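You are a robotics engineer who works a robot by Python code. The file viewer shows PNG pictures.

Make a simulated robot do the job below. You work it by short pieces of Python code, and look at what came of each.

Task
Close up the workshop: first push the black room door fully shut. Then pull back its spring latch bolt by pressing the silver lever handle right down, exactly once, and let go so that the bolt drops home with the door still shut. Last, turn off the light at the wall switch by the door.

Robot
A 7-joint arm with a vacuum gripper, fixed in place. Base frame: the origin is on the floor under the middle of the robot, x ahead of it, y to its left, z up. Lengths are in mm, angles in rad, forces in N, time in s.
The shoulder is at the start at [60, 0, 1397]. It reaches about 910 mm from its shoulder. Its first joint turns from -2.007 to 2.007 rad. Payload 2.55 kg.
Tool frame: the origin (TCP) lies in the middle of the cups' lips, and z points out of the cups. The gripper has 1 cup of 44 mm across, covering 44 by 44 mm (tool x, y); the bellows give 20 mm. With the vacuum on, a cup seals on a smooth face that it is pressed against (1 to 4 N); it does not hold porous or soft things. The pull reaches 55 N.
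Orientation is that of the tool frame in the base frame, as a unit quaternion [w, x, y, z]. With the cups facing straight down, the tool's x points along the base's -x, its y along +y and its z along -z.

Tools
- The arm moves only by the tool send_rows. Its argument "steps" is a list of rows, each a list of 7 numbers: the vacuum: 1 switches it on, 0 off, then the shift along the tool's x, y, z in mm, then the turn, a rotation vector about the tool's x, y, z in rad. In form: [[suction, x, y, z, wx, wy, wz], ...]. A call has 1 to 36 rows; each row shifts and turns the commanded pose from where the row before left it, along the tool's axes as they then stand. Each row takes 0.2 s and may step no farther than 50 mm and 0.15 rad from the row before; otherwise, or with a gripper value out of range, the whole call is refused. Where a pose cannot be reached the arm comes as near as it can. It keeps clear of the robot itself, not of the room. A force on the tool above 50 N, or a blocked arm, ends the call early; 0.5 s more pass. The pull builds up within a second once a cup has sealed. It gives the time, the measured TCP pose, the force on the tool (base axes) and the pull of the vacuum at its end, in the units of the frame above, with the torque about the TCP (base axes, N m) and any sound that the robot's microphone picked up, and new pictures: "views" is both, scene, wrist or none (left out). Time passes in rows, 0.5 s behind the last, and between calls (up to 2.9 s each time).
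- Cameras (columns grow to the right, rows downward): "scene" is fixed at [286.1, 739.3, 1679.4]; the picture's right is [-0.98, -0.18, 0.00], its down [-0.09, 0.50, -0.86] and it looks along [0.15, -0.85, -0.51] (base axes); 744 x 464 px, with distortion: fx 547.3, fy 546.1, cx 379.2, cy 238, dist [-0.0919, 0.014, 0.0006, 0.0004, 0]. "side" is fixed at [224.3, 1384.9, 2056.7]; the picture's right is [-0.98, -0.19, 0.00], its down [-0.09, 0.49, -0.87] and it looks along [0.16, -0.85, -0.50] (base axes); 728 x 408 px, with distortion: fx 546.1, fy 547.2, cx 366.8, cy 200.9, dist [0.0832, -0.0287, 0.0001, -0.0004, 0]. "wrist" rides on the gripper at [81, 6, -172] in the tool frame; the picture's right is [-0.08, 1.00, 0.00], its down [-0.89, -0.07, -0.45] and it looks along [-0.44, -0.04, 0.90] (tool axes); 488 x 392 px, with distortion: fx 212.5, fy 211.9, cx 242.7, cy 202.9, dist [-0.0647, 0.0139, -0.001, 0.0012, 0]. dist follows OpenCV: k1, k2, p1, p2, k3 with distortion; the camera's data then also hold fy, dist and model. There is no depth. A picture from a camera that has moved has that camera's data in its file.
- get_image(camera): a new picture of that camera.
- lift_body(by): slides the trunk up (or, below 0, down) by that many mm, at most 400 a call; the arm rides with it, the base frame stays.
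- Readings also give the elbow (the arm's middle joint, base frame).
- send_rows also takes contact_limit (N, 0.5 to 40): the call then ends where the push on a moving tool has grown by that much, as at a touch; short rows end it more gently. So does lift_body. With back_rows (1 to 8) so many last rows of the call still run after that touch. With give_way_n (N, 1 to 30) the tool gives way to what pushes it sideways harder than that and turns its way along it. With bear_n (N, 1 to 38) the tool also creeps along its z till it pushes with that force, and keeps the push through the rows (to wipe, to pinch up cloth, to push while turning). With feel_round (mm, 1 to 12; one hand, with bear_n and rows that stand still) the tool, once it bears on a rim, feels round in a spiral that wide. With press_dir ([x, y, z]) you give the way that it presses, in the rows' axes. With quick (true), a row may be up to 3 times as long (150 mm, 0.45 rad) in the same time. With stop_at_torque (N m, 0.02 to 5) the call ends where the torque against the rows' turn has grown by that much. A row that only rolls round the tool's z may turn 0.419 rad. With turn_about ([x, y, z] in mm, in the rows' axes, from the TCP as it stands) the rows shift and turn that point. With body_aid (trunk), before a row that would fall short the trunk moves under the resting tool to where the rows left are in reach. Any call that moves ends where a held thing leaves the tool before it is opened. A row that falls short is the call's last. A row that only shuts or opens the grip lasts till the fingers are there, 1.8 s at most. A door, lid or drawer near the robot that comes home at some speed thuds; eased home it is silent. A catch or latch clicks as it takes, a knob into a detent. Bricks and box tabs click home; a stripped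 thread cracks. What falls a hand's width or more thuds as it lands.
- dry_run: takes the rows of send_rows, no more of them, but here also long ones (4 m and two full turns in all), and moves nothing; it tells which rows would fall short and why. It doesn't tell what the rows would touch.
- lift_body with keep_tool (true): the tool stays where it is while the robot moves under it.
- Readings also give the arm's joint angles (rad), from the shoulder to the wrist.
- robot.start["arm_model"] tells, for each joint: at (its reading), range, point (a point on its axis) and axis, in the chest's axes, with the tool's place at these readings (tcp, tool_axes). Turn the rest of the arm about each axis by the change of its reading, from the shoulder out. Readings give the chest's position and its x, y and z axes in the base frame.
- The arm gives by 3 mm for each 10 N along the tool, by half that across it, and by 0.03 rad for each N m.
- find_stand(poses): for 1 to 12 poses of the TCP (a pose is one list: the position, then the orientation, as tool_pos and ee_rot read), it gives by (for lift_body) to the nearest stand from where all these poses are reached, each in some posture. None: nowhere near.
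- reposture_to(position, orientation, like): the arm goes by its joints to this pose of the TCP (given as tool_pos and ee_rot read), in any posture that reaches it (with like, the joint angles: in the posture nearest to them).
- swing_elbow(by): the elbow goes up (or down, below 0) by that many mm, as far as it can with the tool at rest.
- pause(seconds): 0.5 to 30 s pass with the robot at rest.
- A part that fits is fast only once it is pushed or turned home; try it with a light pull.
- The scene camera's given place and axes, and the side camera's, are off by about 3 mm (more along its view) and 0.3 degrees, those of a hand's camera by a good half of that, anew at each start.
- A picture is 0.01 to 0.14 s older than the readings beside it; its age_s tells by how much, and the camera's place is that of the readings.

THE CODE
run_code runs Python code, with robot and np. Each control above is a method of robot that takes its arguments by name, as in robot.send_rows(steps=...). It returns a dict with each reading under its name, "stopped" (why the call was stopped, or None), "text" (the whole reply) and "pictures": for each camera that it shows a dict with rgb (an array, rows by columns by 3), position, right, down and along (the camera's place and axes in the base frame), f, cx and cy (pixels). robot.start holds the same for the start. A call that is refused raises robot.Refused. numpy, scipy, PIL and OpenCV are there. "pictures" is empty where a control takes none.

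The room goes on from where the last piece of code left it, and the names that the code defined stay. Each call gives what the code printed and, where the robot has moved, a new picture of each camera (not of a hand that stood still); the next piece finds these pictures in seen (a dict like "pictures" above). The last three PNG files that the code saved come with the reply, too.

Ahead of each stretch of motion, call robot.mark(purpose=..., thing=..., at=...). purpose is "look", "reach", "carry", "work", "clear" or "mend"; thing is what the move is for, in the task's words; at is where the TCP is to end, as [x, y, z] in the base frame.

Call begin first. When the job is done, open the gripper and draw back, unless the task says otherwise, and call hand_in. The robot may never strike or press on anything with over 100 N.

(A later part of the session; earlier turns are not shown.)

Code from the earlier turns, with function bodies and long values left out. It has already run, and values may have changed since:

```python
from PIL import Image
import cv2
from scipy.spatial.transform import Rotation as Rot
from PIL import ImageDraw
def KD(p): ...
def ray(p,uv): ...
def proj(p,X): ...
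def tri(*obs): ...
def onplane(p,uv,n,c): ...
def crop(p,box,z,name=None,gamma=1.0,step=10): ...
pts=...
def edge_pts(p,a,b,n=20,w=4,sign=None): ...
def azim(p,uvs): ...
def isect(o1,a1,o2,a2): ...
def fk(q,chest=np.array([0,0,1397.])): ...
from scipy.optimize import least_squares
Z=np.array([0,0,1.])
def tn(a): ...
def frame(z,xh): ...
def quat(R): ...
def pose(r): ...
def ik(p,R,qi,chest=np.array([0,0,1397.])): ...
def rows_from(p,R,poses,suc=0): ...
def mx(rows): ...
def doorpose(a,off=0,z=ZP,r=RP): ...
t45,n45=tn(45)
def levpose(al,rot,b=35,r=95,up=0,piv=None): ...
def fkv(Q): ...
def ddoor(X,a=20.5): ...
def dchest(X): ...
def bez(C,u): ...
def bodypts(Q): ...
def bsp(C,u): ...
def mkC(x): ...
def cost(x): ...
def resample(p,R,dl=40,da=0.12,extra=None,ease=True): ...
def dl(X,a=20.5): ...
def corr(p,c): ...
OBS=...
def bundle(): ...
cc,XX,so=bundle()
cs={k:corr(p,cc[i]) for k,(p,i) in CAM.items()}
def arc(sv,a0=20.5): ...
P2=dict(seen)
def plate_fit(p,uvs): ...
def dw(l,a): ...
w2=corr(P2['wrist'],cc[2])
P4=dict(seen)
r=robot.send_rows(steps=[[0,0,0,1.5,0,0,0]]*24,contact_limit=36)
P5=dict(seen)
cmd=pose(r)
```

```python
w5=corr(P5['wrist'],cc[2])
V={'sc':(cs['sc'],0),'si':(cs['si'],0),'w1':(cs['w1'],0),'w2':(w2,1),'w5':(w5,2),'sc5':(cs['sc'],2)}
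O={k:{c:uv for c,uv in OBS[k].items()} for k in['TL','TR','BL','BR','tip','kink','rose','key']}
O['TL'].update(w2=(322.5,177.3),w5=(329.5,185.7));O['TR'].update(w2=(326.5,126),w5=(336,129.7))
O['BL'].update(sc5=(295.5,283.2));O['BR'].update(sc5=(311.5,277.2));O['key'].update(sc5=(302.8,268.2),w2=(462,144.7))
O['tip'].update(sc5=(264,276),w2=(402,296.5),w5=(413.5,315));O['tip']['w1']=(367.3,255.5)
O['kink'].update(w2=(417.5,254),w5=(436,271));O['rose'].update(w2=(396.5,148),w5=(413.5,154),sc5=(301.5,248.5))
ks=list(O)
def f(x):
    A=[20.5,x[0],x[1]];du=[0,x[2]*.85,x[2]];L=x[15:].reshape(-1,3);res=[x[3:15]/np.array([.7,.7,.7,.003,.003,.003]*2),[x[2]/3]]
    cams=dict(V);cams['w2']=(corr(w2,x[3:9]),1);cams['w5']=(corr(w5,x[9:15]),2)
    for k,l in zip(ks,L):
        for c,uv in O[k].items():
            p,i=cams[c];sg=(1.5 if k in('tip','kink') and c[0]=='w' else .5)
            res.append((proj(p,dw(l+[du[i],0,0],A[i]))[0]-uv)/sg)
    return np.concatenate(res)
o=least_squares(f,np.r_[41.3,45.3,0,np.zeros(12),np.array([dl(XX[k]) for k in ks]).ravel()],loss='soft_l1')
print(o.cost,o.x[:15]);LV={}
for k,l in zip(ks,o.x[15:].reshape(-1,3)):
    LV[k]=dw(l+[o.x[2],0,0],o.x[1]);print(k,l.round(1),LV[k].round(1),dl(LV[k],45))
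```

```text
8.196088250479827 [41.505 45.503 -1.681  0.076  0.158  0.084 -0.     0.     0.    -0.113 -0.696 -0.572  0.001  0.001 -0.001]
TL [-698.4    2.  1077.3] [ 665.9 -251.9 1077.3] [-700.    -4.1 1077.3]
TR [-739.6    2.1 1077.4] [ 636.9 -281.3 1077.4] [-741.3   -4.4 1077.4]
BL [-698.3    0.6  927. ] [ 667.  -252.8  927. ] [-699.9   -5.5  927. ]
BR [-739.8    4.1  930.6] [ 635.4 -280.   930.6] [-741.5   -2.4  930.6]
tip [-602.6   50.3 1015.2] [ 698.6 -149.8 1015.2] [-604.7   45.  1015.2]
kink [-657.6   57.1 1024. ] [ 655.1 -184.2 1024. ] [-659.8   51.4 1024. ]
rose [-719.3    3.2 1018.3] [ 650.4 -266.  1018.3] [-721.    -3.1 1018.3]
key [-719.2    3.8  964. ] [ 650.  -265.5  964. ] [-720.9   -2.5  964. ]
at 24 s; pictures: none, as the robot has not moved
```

```python
from scipy.spatial.transform import Slerp
PIV=dw([-721,47.5,1019],45)
def levpose(al,up,b=38,r=90,psi=35):
    rot=32*np.tanh(al/32.)
    a,ro,b=np.radians([al,rot,b])
    back=np.cos(b)*(Z*np.cos(ro)+t45*np.sin(ro))+np.sin(b)*n45
    R=frame(-back,-(t45*np.cos(ro)-Z*np.sin(ro)))@Rot.from_rotvec([0,0,np.radians(psi)]).as_matrix()
    return PIV+r*(t45*np.cos(a)-Z*np.sin(a))+back*(7.5+up),R
for al,up in[(0,25),(0,0),(15,-15),(30,-20),(45,-20),(55,-20),(65,-20)]:
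    p,R=levpose(al,up);print(al,p.round(),*ik(p,R,np.array([0,1.2,0.1,1,1.8,-.6,-2.2])))
def blend(A,B,vias,N=600,r0=0.,r1=1.):
    u=np.linspace(0,1,N);p=bez(np.array([A[0],*vias,B[0]]),u)
    w=np.clip((u-r0)/(r1-r0),0,1);w=w*w*(3-2*w)
    return p,Slerp([0,1],Rot.from_matrix([A[1],B[1]]))(w).as_matrix()
pre=levpose(0,22)
p,R=blend(cmd,pre,[cmd[0]+90*n45,pre[0]-50*pre[1][:,2]],r0=0.08)
path4=resample(p,R,22,0.11);rows4=rows_from(*cmd,path4);print(mx(rows4))
q=np.array(r['joint angles'])
for pp,RR in path4:
    q,e=ik(pp,RR,q);print(dl(pp,45),q,round(e,1))
print(robot.dry_run(steps=rows_from(*cmd,path4+[levpose(a,u) for a,u in[(0,0),(15,-15),(30,-20),(45,-20),(55,-20),(65,-20)]]))['text'])
```

```text
0 [ 664. -152. 1045.] [ 0.069  1.032  0.1    1.466  1.596 -0.416 -1.957] 2.7528745658839026e-12
0 [ 675. -163. 1025.] [ 0.089  1.109  0.1    1.374  1.614 -0.406 -1.996] 6.2152599177558215e-12
15 [ 678. -173.  990.] [ 0.032  1.318  0.1    1.056  1.949 -0.647 -2.447] 1.3556266232568021e-12
30 [ 672. -183.  965.] [ 0.007  1.494  0.1    0.799  2.039 -0.826 -2.647] 3.7336145859436124e-13
45 [ 662. -194.  947.] [ 0.005  1.601  0.1    0.664  2.048 -0.906 -2.723] 5.364319825807236e-13
55 [ 653. -203.  937.] [ 0.014  1.632  0.1    0.647  2.029 -0.916 -2.725] 3.5466891159523086e-12
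65 [ 643. -212.  929.] [ 0.028  1.636  0.1    0.677  1.994 -0.905 -2.698] 5.892031629834701e-13
(14, np.float64(22.0), np.float64(0.112))
[-684.3  -17.6 1142.7] [ 0.151  1.252  0.124  1.487  0.617 -1.326 -1.732] 0.0
[-683.    -1.1 1141.1] [ 0.125  1.241  0.124  1.538  0.639 -1.361 -1.713] 0.0
[-679.1   20.  1136.4] [ 0.079  1.213  0.124  1.6    0.699 -1.358 -1.679] 0.0
[-673.2   38.2 1129. ] [ 0.029  1.164  0.124  1.65   0.786 -1.289 -1.639] 0.0
[-667.6   50.2 1121.5] [-0.004  1.116  0.124  1.677  0.864 -1.194 -1.612] 0.0
[-662.3   58.9 1114.1] [-0.024  1.073  0.124  1.688  0.934 -1.092 -1.599] 0.0
[-657.1   65.6 1106.4] [-0.033  1.034  0.124  1.687  1.002 -0.984 -1.597] 0.0
[-652.2   70.5 1098.7] [-0.032  1.004  0.124  1.676  1.07  -0.877 -1.607] 0.0
[-647.2   74.2 1090.2] [-0.023  0.98   0.124  1.654  1.147 -0.767 -1.633] 0.0
[-642.4   76.4 1081. ] [-0.007  0.966  0.124  1.622  1.237 -0.659 -1.679] 0.0
[-637.6   76.8 1070.6] [ 0.017  0.965  0.124  1.577  1.351 -0.556 -1.754] 0.0
[-633.6   74.6 1059. ] [ 0.043  0.981  0.124  1.522  1.483 -0.471 -1.857] 0.0
[-631.3   69.4 1047.7] [ 0.064  1.01   0.124  1.466  1.584 -0.423 -1.945] 0.0
[-631.    65.7 1042.2] [ 0.072  1.03   0.124  1.441  1.602 -0.415 -1.966] 0.0
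every row is in reach
at 24 s; pictures: scene, wrist, side
```

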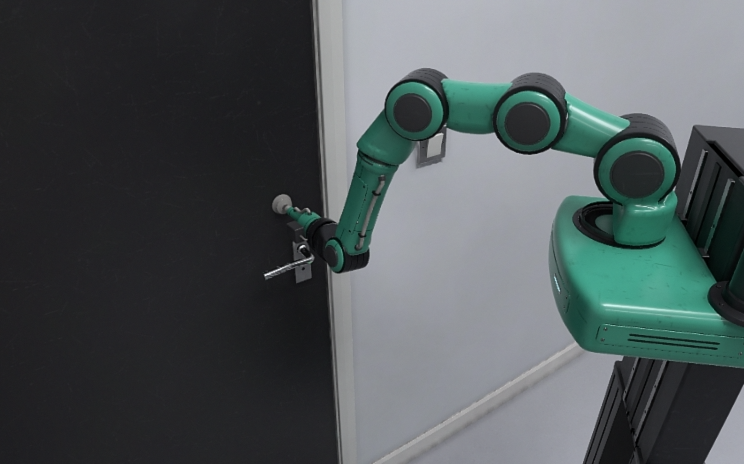

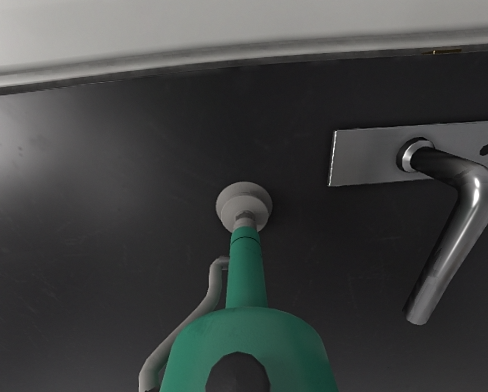

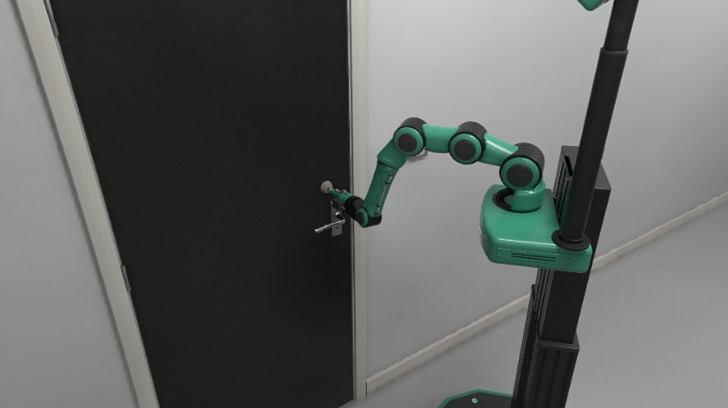

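```python
robot.mark(purpose='reach',thing='silver lever handle',at=[float(x) for x in pre[0].round()])
r=robot.send_rows(steps=rows4);print(r['text']);cmd=path4[-1];print(cmd[0],Rot.from_matrix(cmd[1].T@pose(r)[1]).as_rotvec())
```

```text
t: 27.0
tool_pos: [669.7, -154.1, 1042.6]
ee_rot: [0.209, -0.082, 0.942, -0.251]
contact_force: [0.0, -0.8, 0.1]
ft_torque: [0.01, -0.02, -0.01]
pull: 0.1
joint angles: [0.073, 1.103, -0.016, 1.506, 1.6, -0.417, -1.965]
elbow: [355.8, -20.4, 1510.4]
joints allow a turn about the tool's z of: [5.76, -1.047]
trunk travel left (down, up): [-949.0, 41.0]
chest position: [1.9, 0.3, 1396.8]
chest axes: [[1.0, 0.0, -0.0016], [0.0, 1.0, -0.0009], [0.0016, 0.0009, 1.0]]
stops so far: 1, the hardest at 60 N
[ 665.386 -153.754 1042.246] [ 0.003  0.001 -0.   ]
at 27 s; pictures: scene, wrist, side
```

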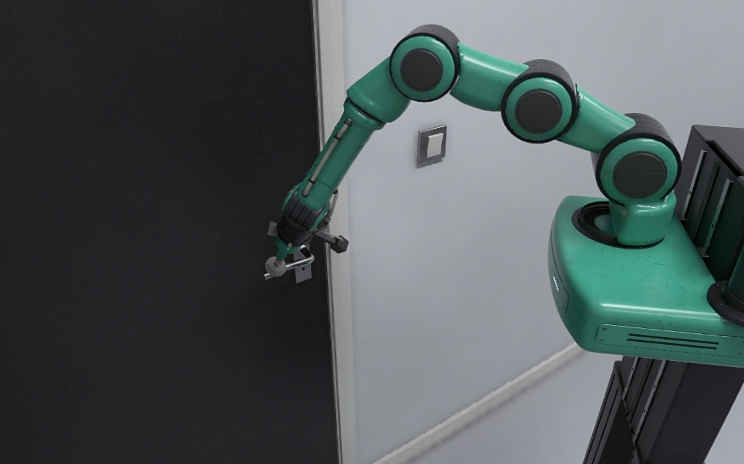

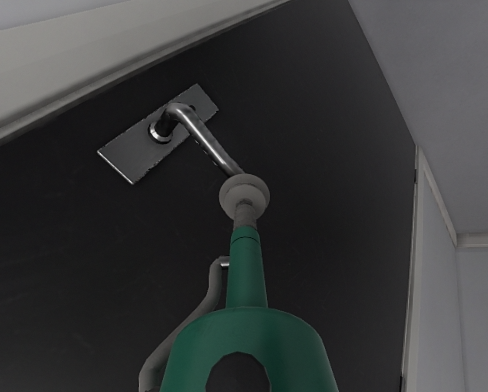

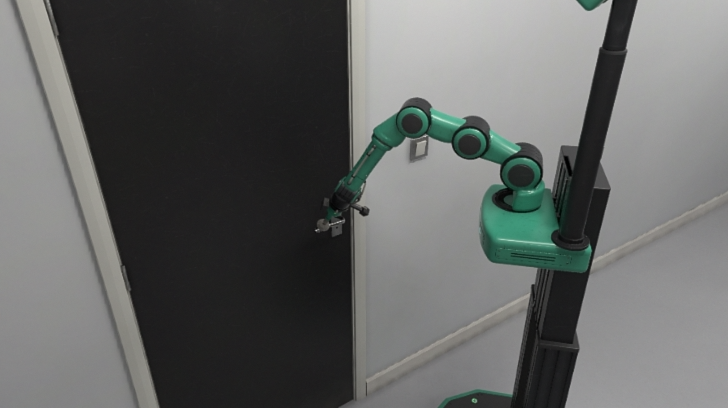

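```python
P6=dict(seen);r6=r;w6=corr(P6['wrist'],cc[2]);cmd=(pose(r)[0],cmd[1])
def over(p,box,z,X,name,g=0.7):
    im=crop(p,box,z,None,g,20);d=ImageDraw.Draw(im)
    for u in proj(p,X):
        u=(u-box[:2]+.5)*z;d.ellipse([*(u-3),*(u+3)],fill='lime')
    im.save(name)
X=[PIV+x*t45 for x in range(0,121,15)]+[LV[k] for k in('TL','TR','BL','BR','rose','kink','tip')]
over(w6,(85,70,290,235),6,X,'a.png');over(corr(P6['scene'],cc[0]),(250,230,335,295),12,X,'b.png')
```

```text
at 27 s; pictures: a.png, b.png
```

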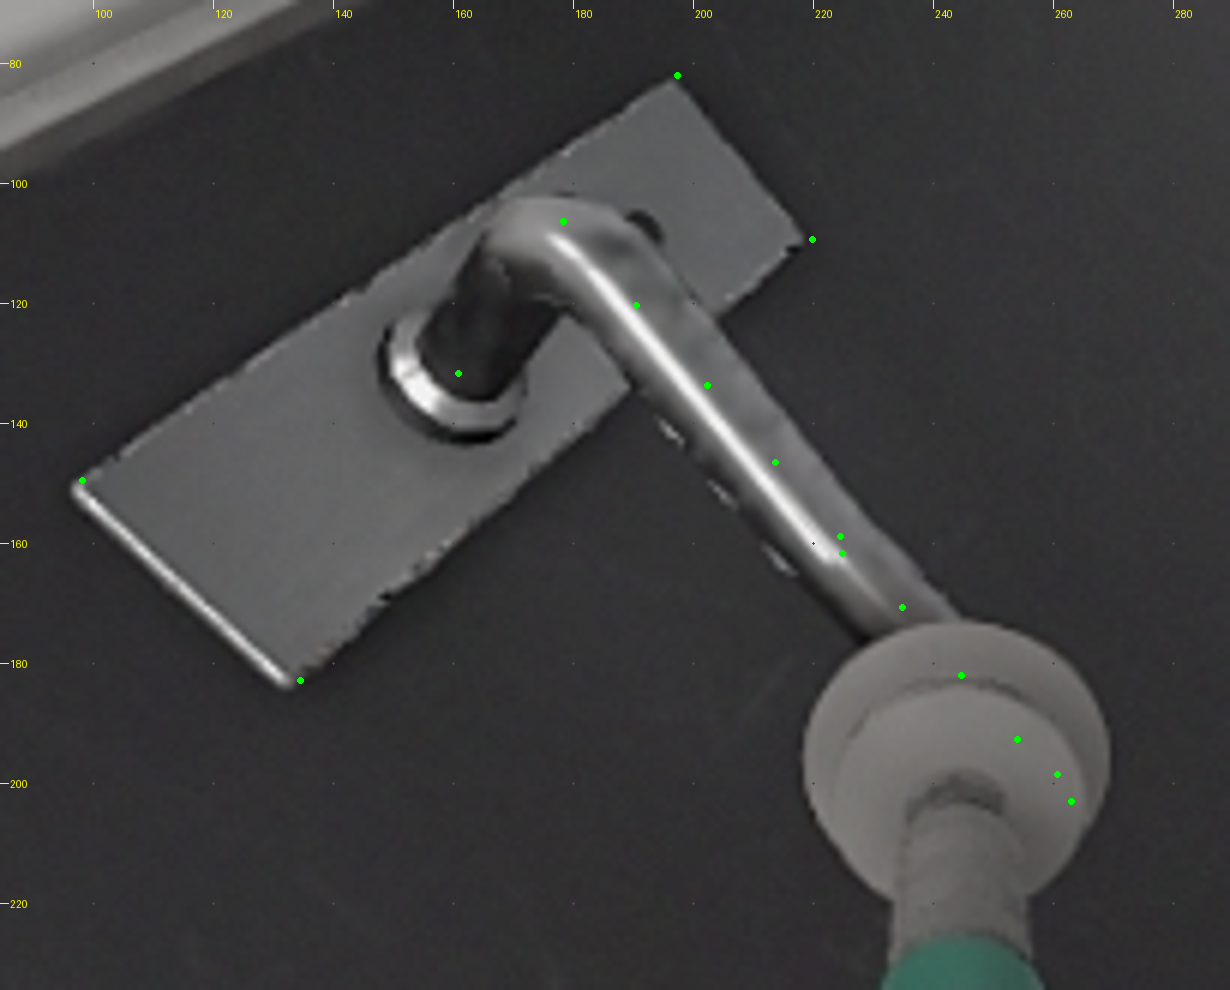

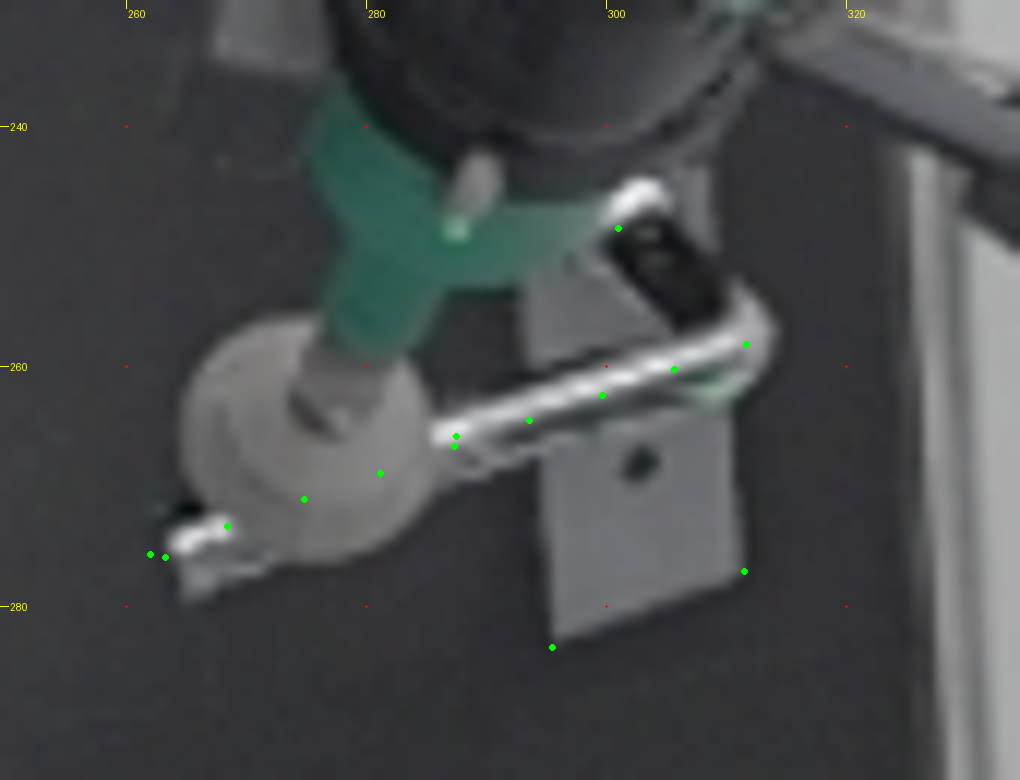

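```python
def upof(al): return float(np.interp(al,[0,20],[-8,-20]))
als=list(np.arange(2.8,28.1,2.8))+list(np.arange(30,62.1,2))
prm=[(0,12),(0,2),(0,-8)]+[(a,upof(a)) for a in als]
path5=[levpose(*x) for x in prm];rows=rows_from(*cmd,path5);print(mx(rows))
robot.mark(purpose='work',thing='silver lever handle',at=[float(x) for x in levpose(45,-20)[0].round()])
r=robot.send_rows(steps=rows,contact_limit=27);print(r['text'])
pp,RR=pose(r);aa=np.arange(0,65,.1);dd=[np.linalg.norm(levpose(a,upof(a))[0]-pp) for a in aa];al_now=aa[np.argmin(dd)];print(al_now,min(dd))
```

```text
(30, np.float64(10.0), np.float64(0.049))
t: 33.6
tool_pos: [671.0, -190.0, 956.2]
ee_rot: [0.017, -0.168, 0.898, -0.406]
contact_force: [1.9, 5.0, 3.0]
ft_torque: [-0.13, 0.12, -0.07]
pull: 0.1
joint angles: [-0.012, 1.738, -0.178, 0.785, 2.04, -0.948, -2.745]
elbow: [372.6, 5.9, 1337.8]
joints allow a turn about the tool's z of: [5.76, -0.175]
trunk travel left (down, up): [-949.0, 41.0]
chest position: [2.6, 2.6, 1395.8]
chest axes: [[1.0, -0.0011, -0.002], [0.0011, 1.0, -0.0017], [0.002, 0.0017, 1.0]]
stops so far: 1, the hardest at 60 N
stopped in row 27: the force on the tool changed by as much as was asked; the commanded pose now lies on the row's line, as far along as the tool got
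36.6 3.7768214519848518
at 34 s; pictures: scene, wrist, side
```

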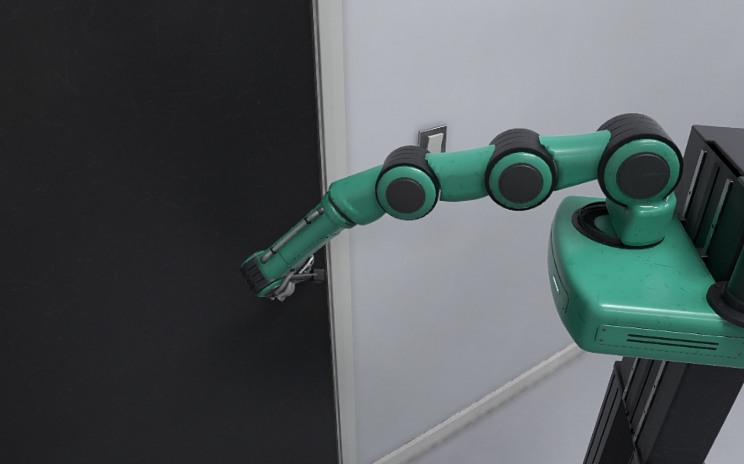

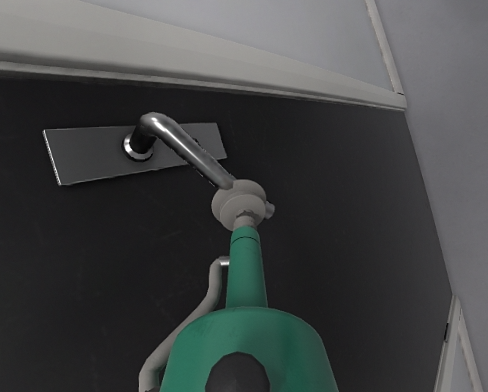

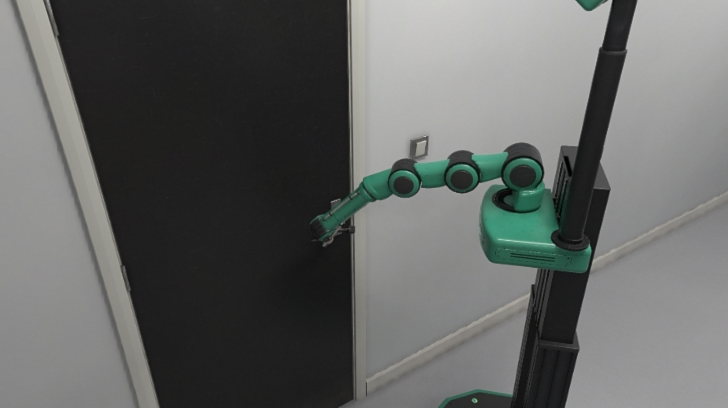

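```python
P7=dict(seen);r7=r;w7=corr(P7['wrist'],cc[2])
X=[PIV+x*(t45*np.cos(np.radians(a))-Z*np.sin(np.radians(a))) for a in(0,20,30,40,50) for x in (0,30,60,116)]+[LV[k] for k in('TL','TR','BL','BR')]+[dw([-784,-7,998],45)]
over(w7,(30,60,300,245),5,X,'a.png');crop(P7['wrist'],(110,55,230,110),10,'b.png',0.6);crop(P7['scene'],(250,230,345,320),10,'c.png',0.6)
for uv in[(270,210),(215,171),(228,183)]:
    x=onplane(w7,uv,n45,PIV@n45)-PIV;print(np.degrees(np.arctan2(-x[2],x@t45)),np.linalg.norm(x))
```

```text
42.70750063297575 116.29207108943316
40.184255193042915 54.81719060225891
39.40974226787539 68.74006891592067
at 34 s; pictures: a.png, b.png, c.png
```

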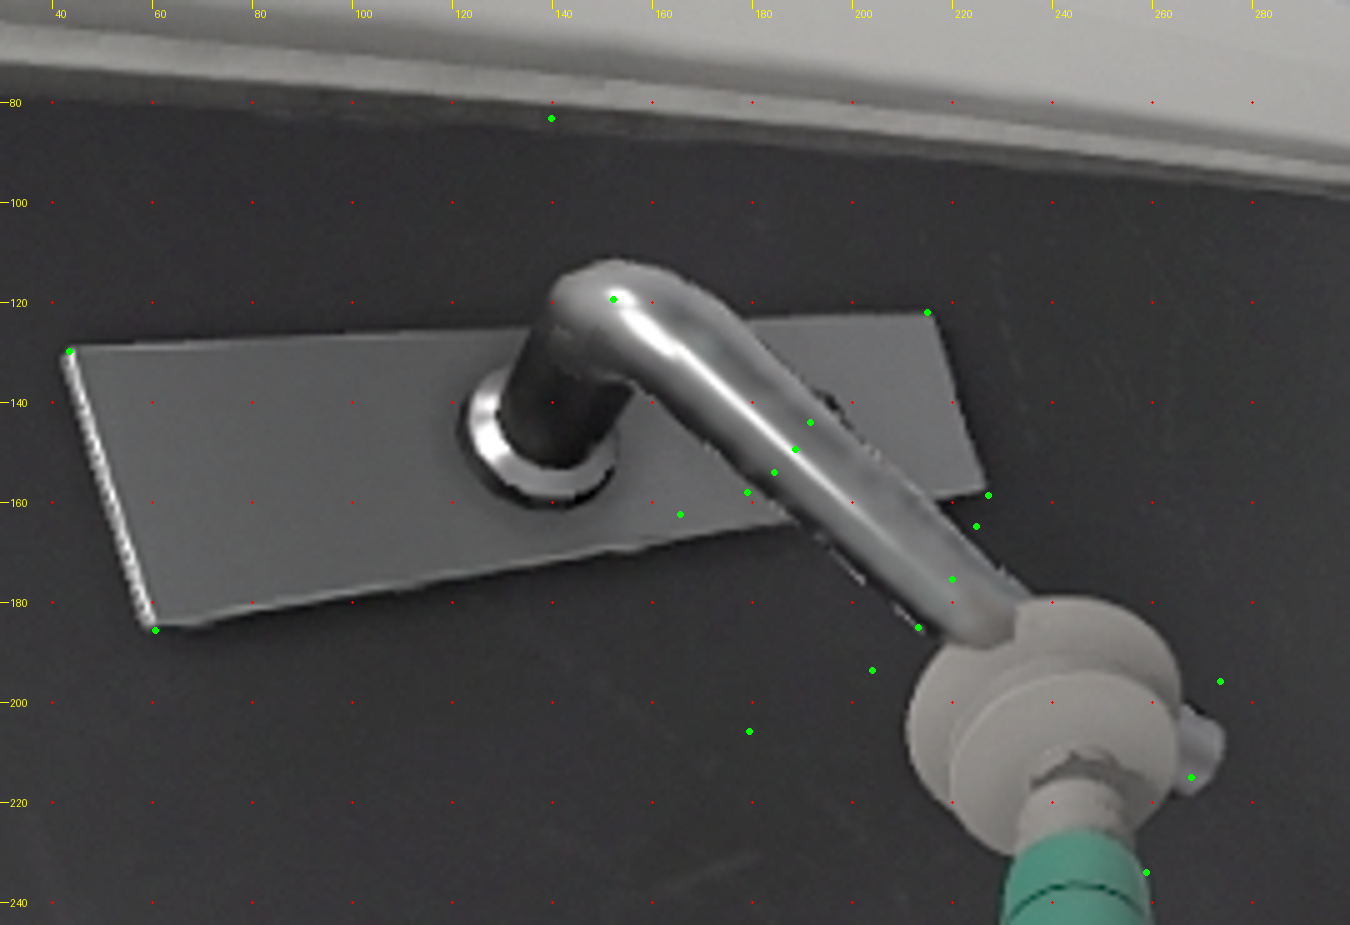

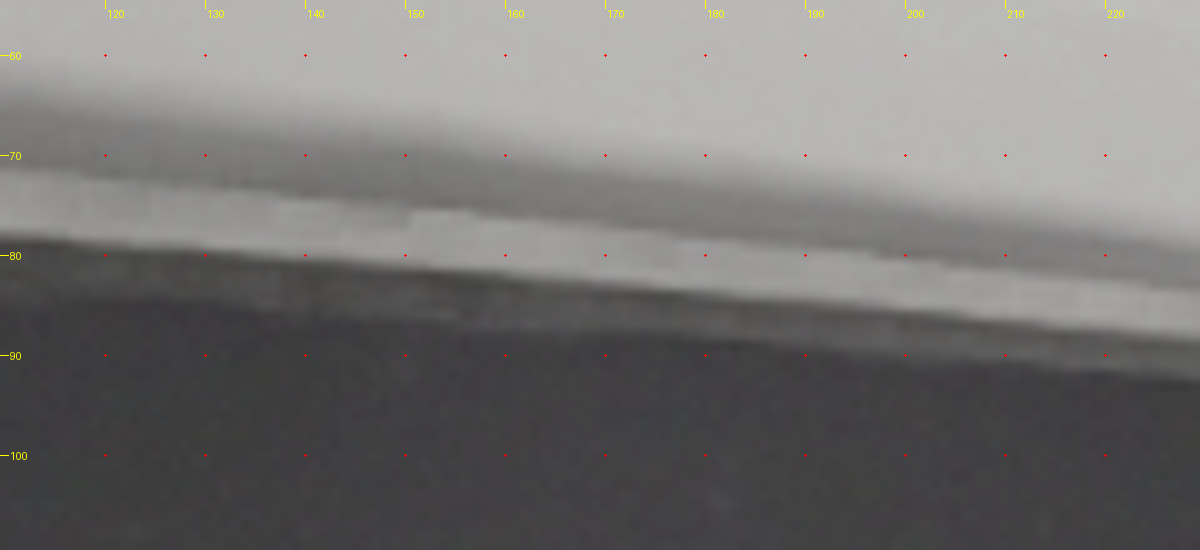

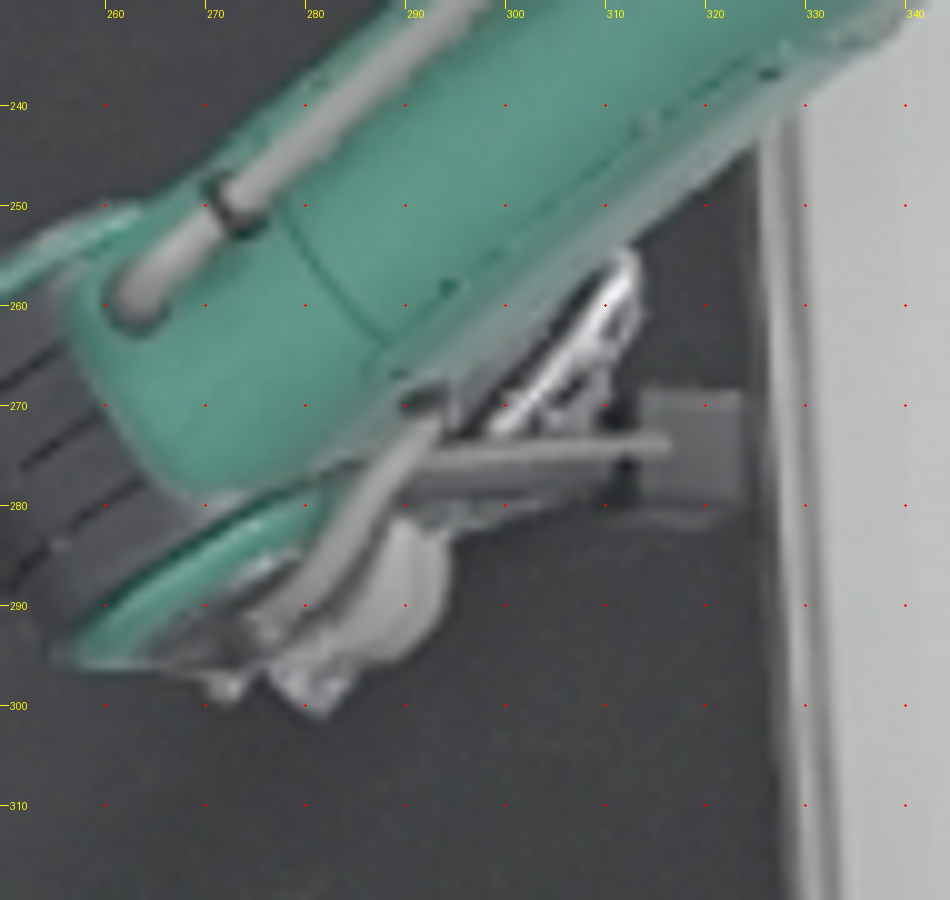

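```python
pp,RR=pose(r);nom=levpose(al_now,-20);dp=pp-nom[0];dR=Rot.from_matrix(nom[1].T@RR).as_rotvec();print(dp@t45,dp@n45,dp[2],dR)
prm=[(34.5,-20),(31,-20),(27,-20),(23,-20),(19,-20),(14.5,-20),(10,-18),(5.5,-14.5),(2,-9),(0,-1),(0,10),(0,20),(0,26)]
path6=[]
for a,u in prm:
    k=float(np.interp(a,[0,15],[0,1]));p_,R_=levpose(a,u);path6.append((p_+k*dp,R_@Rot.from_rotvec(dR*a/al_now).as_matrix()))
rows=rows_from(pp,RR,path6);print(mx(rows))
robot.mark(purpose='clear',thing='silver lever handle',at=[float(x) for x in path6[-1][0].round()])
r=robot.send_rows(steps=rows);print(r['text']);cmd=pose(r);print(path6[-1][0])
```

```text
0.4205651920000212 -3.741785717915357 -0.2941850449217327 [ 0.049  0.038 -0.05 ]
(13, np.float64(11.0), np.float64(0.084))
t: 36.6
tool_pos: [661.7, -155.7, 1044.1]
ee_rot: [0.213, -0.084, 0.942, -0.247]
contact_force: [1.0, 0.8, -0.1]
ft_torque: [0.02, 0.0, -0.02]
pull: 0.1
joint angles: [0.082, 1.042, 0.051, 1.527, 1.517, -0.405, -1.883]
elbow: [349.9, -23.9, 1516.3]
joints allow a turn about the tool's z of: [5.76, -1.047]
trunk travel left (down, up): [-949.0, 41.0]
chest position: [1.4, 2.2, 1396.8]
chest axes: [[1.0, 0.0, -0.0014], [0.0, 1.0, -0.0009], [0.0014, 0.0009, 1.0]]
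heard: thud
stops so far: 1, the hardest at 60 N
[ 663.644 -152.013 1045.398]
at 37 s; pictures: scene, wrist, side
```

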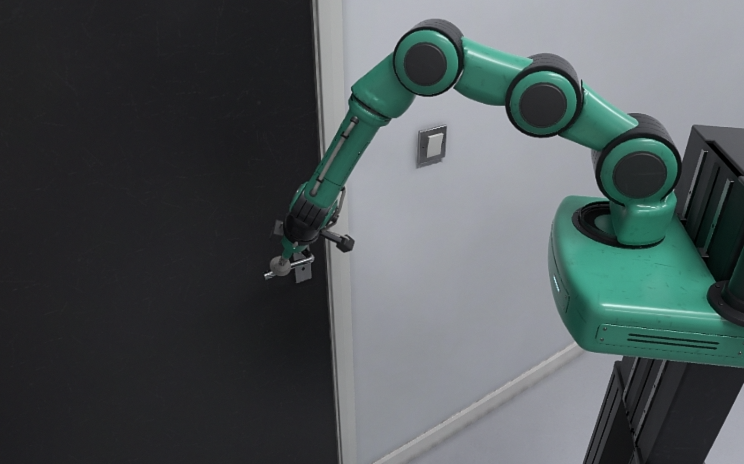

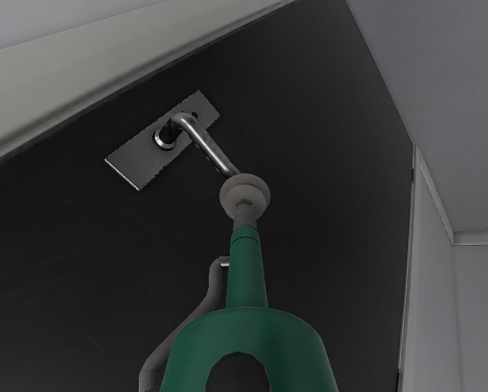

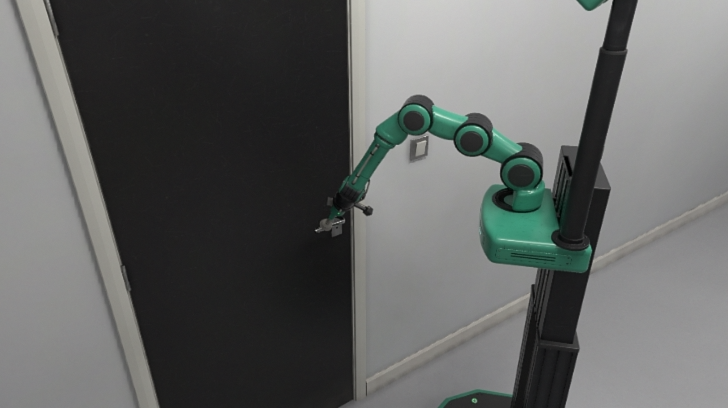

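```python
P8=dict(seen);r8=r
im=Image.new('RGB',(1700,800));im.paste(crop(P6['scene'],(255,235,340,315),10,None,.6),(0,0));im.paste(crop(P8['scene'],(255,235,340,315),10,None,.6),(850,0));im.save('a.png')
w8=corr(P8['wrist'],cc[2]);over(w8,(60,50,290,235),5,[PIV+x*t45 for x in range(0,121,15)]+[LV[k] for k in('TL','TR','BL','BR')],'b.png')
g=lambda P,b:P['scene']['rgb'][b[1]:b[3],b[0]:b[2]].astype(np.float32).mean(2)
b=(290,272,318,290)
for P in(P4,P6,P8):
    M=np.eye(2,3,dtype=np.float32);print(cv2.findTransformECC(g(P5,b),g(P,b),M,cv2.MOTION_TRANSLATION)[1][:,2])
TOP=(XX['rTL']+XX['rTR'])/2
def swpose(off,tilt=10):
    a=np.radians(tilt);z=-n45*np.cos(a)-Z*np.sin(a);upv=Z*np.cos(a)-n45*np.sin(a)
    R=frame(z,-t45)@Rot.from_rotvec([0,0,np.radians(35)]).as_matrix()
    return TOP-12*upv-off*z,R
pre=swpose(40)
p,R=blend(cmd,pre,[cmd[0]-70*cmd[1][:,2]-30*t45,pre[0]-45*pre[1][:,2]+50*t45],r1=0.85)
path7=resample(p,R,38,0.09);rows7=rows_from(*cmd,path7);print(mx(rows7))
q=np.array(r['joint angles'])
for pp,RR in path7:
    q,e=ik(pp,RR,q);print(dl(pp,45),q,round(e,1))
print(robot.dry_run(steps=rows_from(*cmd,path7+[swpose(-35),swpose(130)]))['text'])
```

```text
[2.83  3.344]
[-0.009  0.028]
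[-0.008  0.089]
(16, np.float64(36.5), np.float64(0.074))
[-643.1   73.5 1053.8] [ 0.081  1.006  0.051  1.582  1.458 -0.41  -1.824] 0.0
[-664.2   81.4 1069.2] [ 0.094  0.937  0.051  1.712  1.248 -0.447 -1.617] 0.0
[-695.6   87.4 1086.5] [ 0.122  0.87   0.051  1.866  0.995 -0.534 -1.379] 0.0
[-727.8   91.  1101.7] [ 0.161  0.823  0.051  1.997  0.806 -0.645 -1.212] 0.0
[-761.4   93.2 1115.9] [ 0.214  0.793  0.051  2.113  0.657 -0.773 -1.095] 0.0
[-794.6   94.3 1129. ] [ 0.28   0.779  0.051  2.207  0.536 -0.907 -1.019] 0.0
[-828.2   94.4 1141.5] [ 0.363  0.779  0.051  2.284  0.424 -1.043 -0.97 ] 0.0
[-862.7   93.8 1153.6] [ 0.464  0.789  0.051  2.343  0.312 -1.177 -0.943] 0.0
[-897.1   92.4 1165.1] [ 0.583  0.807  0.051  2.381  0.194 -1.299 -0.938] 0.0
[-931.    90.2 1175.8] [ 0.711  0.825  0.051  2.397  0.07  -1.396 -0.949] 0.0
[-965.5   87.  1186. ] [ 0.847  0.841  0.051  2.394 -0.061 -1.463 -0.968] 0.0
[-1000.4    82.7  1195.6] [ 0.982  0.85   0.051  2.371 -0.194 -1.492 -0.985] 0.0
[-1035.3    76.6  1204.2] [ 1.105  0.847  0.051  2.331 -0.316 -1.475 -0.987] 0.0
[-1064.     69.4  1209.9] [ 1.193  0.833  0.051  2.284 -0.406 -1.421 -0.971] 0.0
[-1084.2    61.5  1212.3] [ 1.243  0.831  0.051  2.235 -0.46  -1.375 -0.949] 0.0
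[-1093.3    55.5  1212. ] [ 1.261  0.837  0.051  2.203 -0.48  -1.351 -0.936] 0.0
every row is in reach
at 37 s; pictures: scene, wrist, side, a.png, b.png
```

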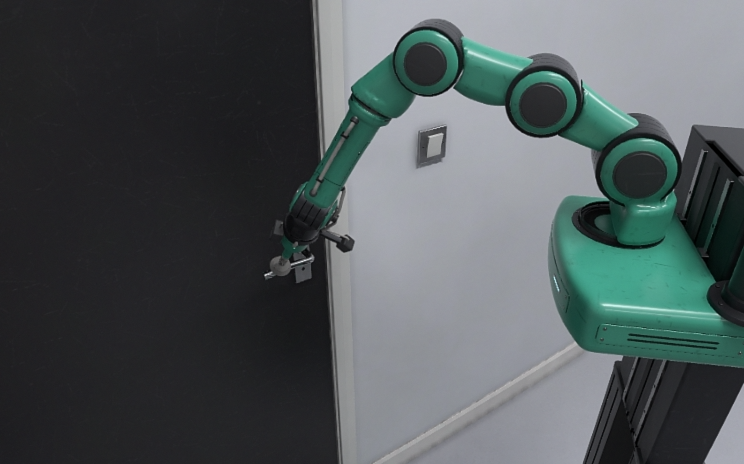

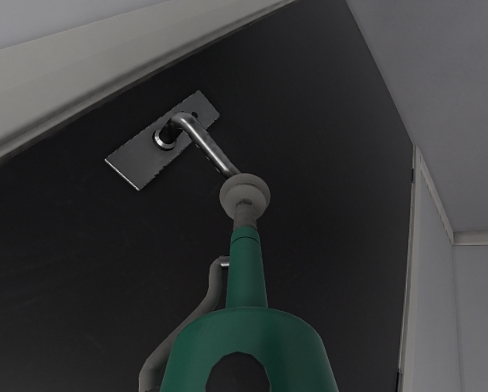

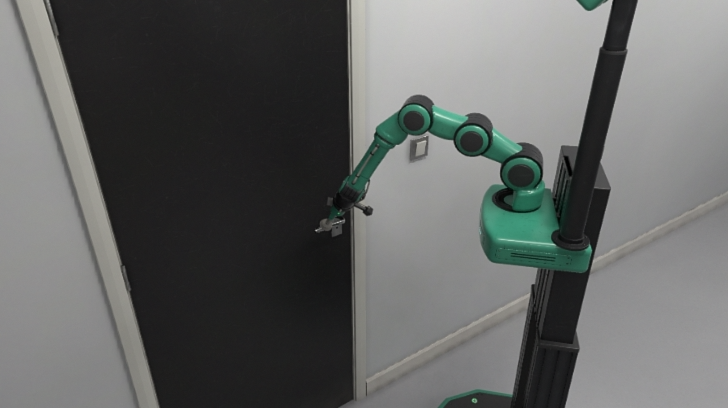

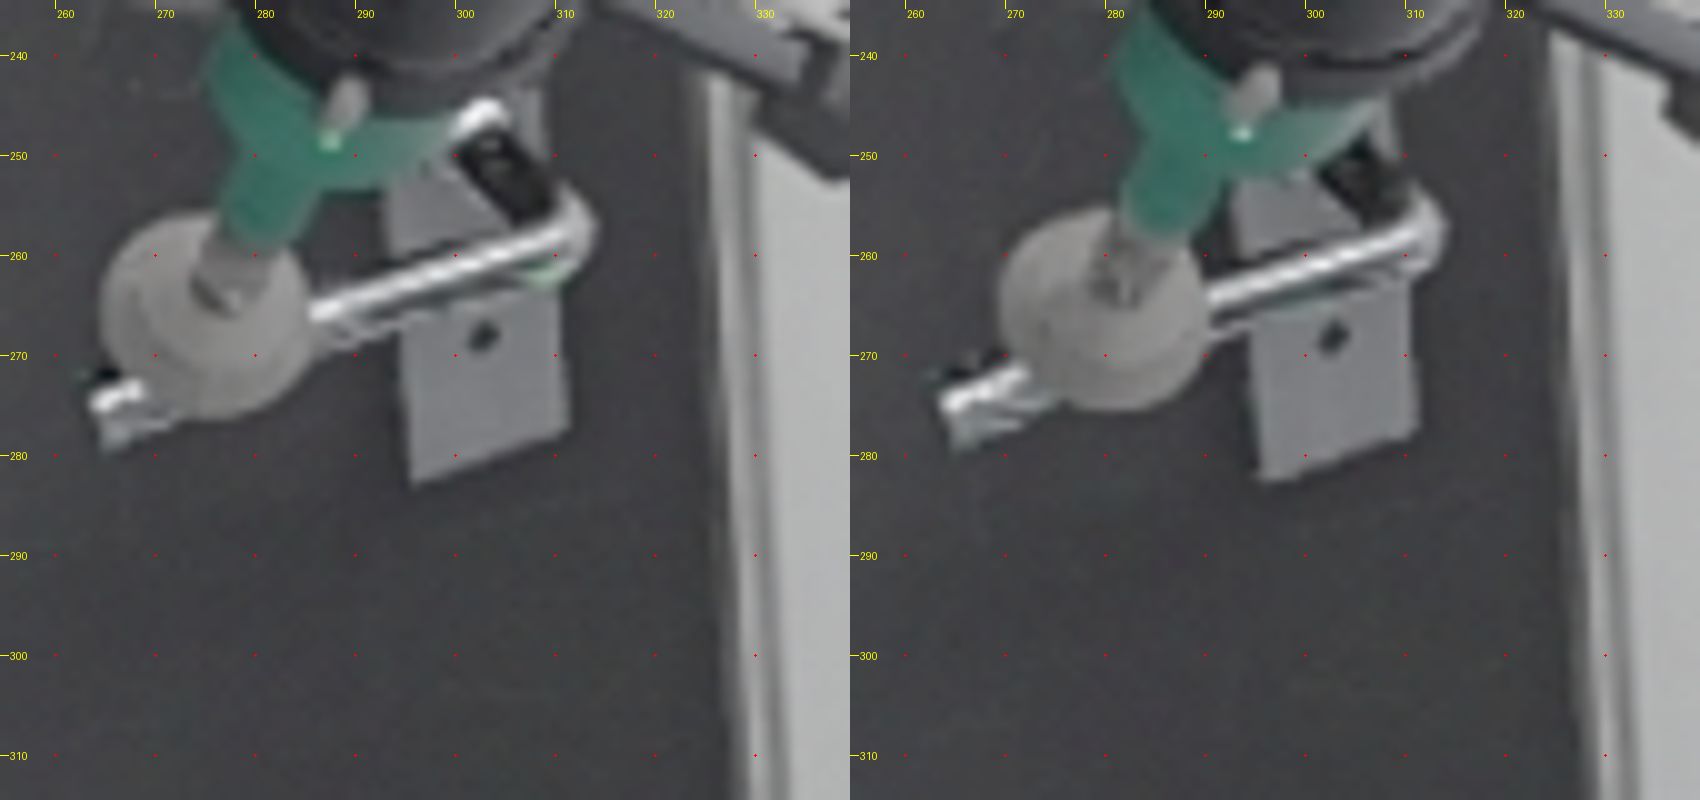

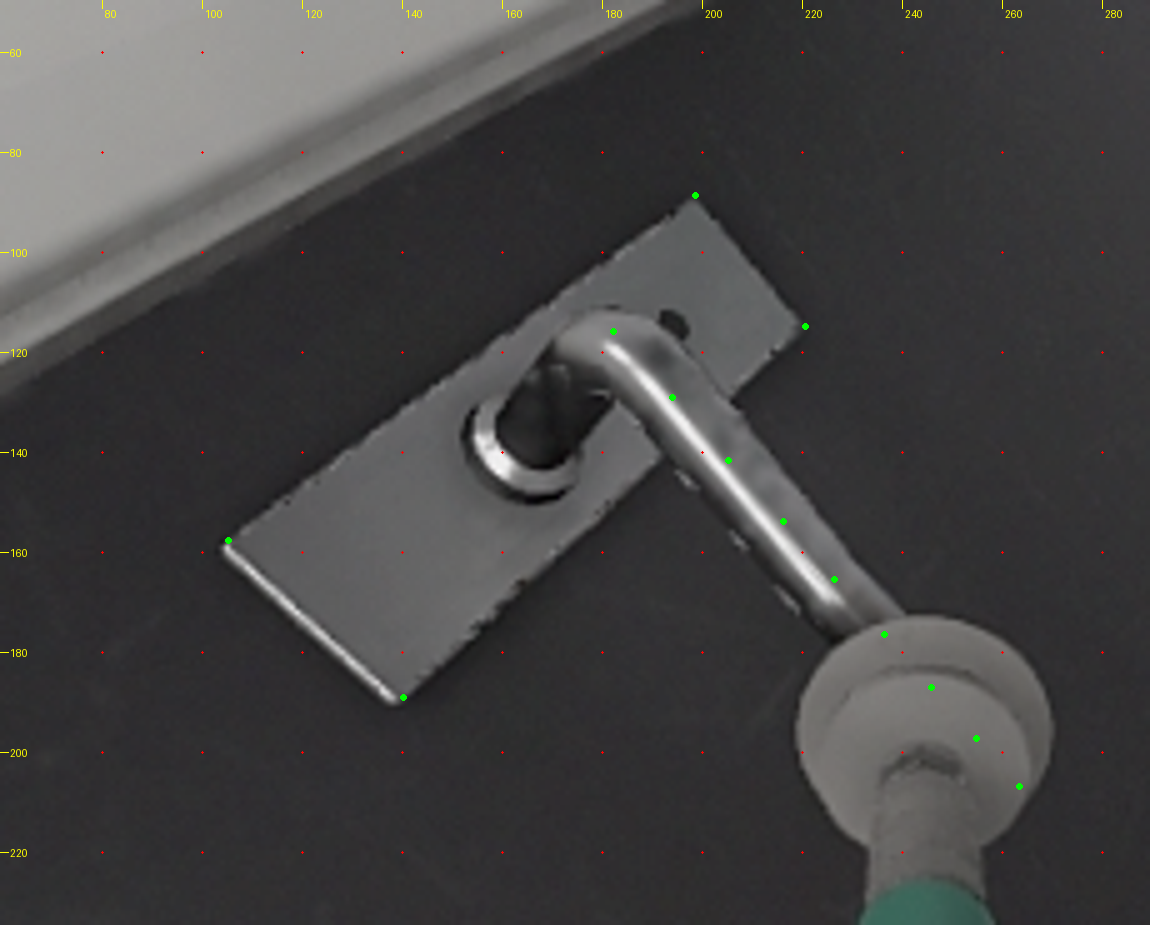

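```python
robot.mark(purpose='reach',thing='wall switch',at=[float(x) for x in pre[0].round()])
r=robot.send_rows(steps=rows7);print(r['text']);cmd=pose(r);print(pre[0])
P9={'wrist':robot.get_image(camera='wrist')['pictures']['wrist']};w9=corr(P9['wrist'],cc[2])
over(w9,(170,90,320,240),7,[XX[k] for k in pts],'a.png',1)
```

```text
t: 41.0
tool_pos: [342.0, -485.7, 1210.0]
ee_rot: [0.412, -0.062, 0.764, -0.492]
contact_force: [0.5, 0.0, 0.5]
ft_torque: [0.01, 0.02, 0.01]
pull: 0.1
joint angles: [1.258, 0.553, 0.55, 1.93, -0.476, -1.299, -0.908]
elbow: [132.1, -227.6, 1571.0]
joints allow a turn about the tool's z of: [3.84, -2.094]
trunk travel left (down, up): [-949.0, 41.0]
chest position: [0.3, 0.3, 1396.6]
chest axes: [[1.0, 0.0, 0.0001], [0.0, 1.0, 0.0005], [-0.0001, -0.0005, 1.0]]
stops so far: 1, the hardest at 60 N
[ 345.682 -487.884 1212.003]
at 41 s; pictures: scene, wrist, side, a.png
```

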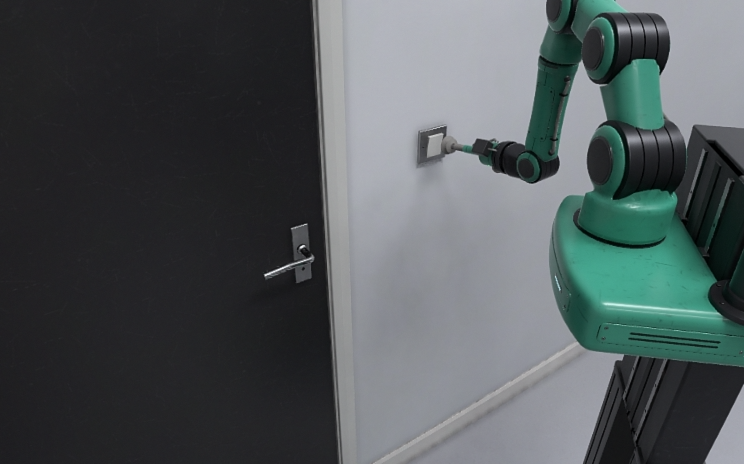

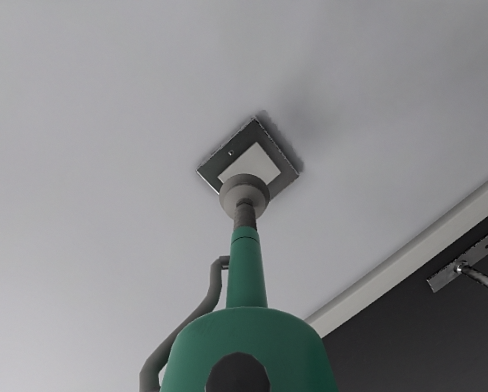

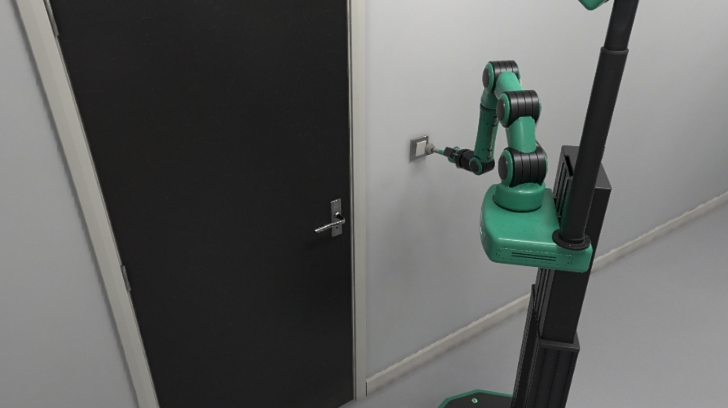

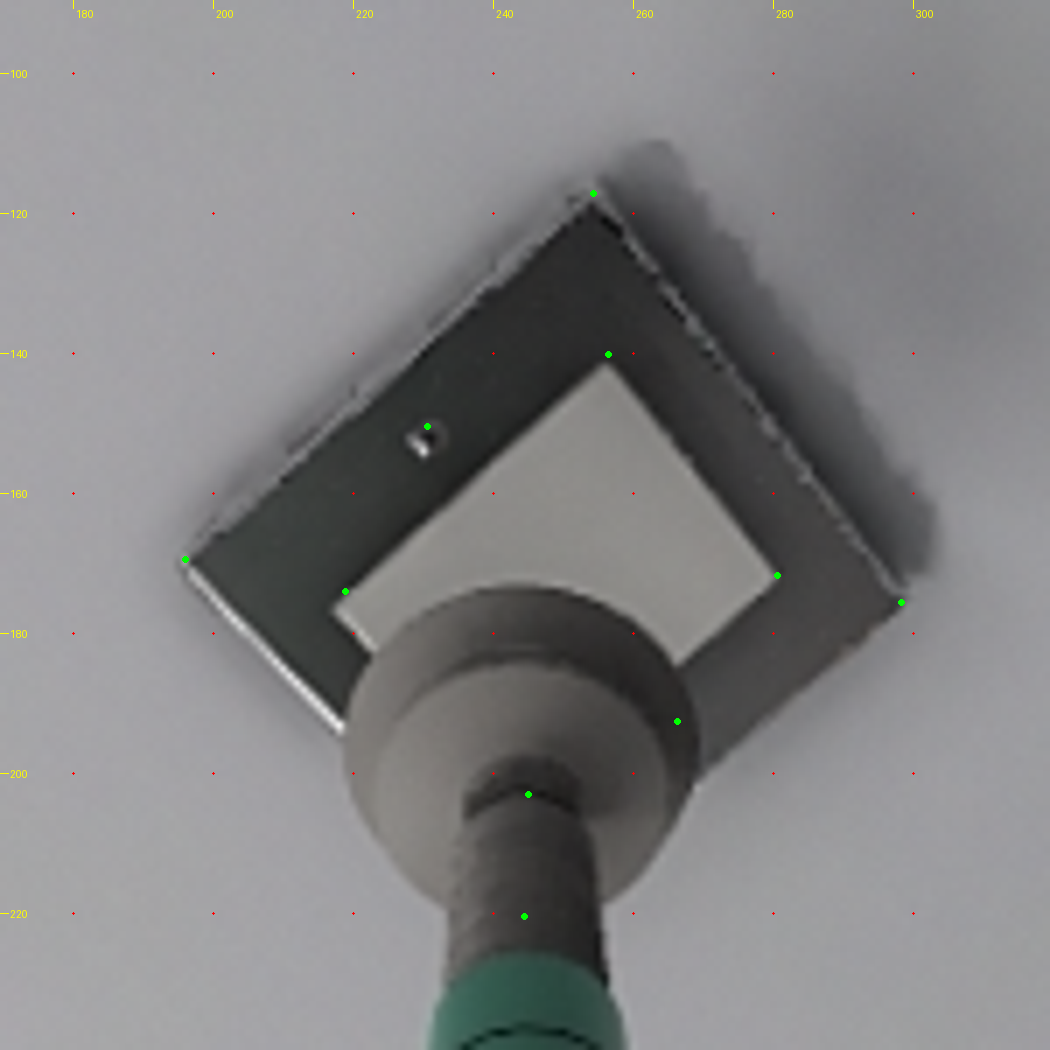

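```python
offs=[28,16,5,0,-4,-8,-12,-16,-19,-22,-25,-28,-31,-34,-37]
path8=[(swpose(o)[0]+2*Z,swpose(o)[1]) for o in offs]
robot.mark(purpose='work',thing='wall switch',at=[float(x) for x in (swpose(-25)[0]+2*Z).round()])
r=robot.send_rows(steps=rows_from(*cmd,path8),contact_limit=9);print(r['text']);cmd=pose(r);print((cmd[0]-swpose(0)[0])@cmd[1])
```

```text
t: 45.2
tool_pos: [391.0, -531.7, 1202.8]
ee_rot: [0.414, -0.065, 0.764, -0.492]
contact_force: [-3.6, 3.9, 1.0]
ft_torque: [0.0, 0.0, 0.0]
pull: 0.1
joint angles: [1.178, 0.703, 0.44, 1.758, -0.421, -1.171, -0.857]
elbow: [157.1, -240.0, 1549.2]
joints allow a turn about the tool's z of: [3.84, -2.094]
trunk travel left (down, up): [-949.0, 41.0]
chest position: [-0.7, 0.8, 1396.2]
chest axes: [[1.0, 0.0, 0.0007], [0.0, 1.0, -0.0002], [-0.0007, 0.0002, 1.0]]
heard: click
stops so far: 1, the hardest at 60 N
stopped in row 14: the force on the tool changed by as much as was asked; the commanded pose now lies on the row's line, as far along as the tool got
[-1.98  -0.922 23.666]
at 45 s; pictures: scene, wrist, side
```

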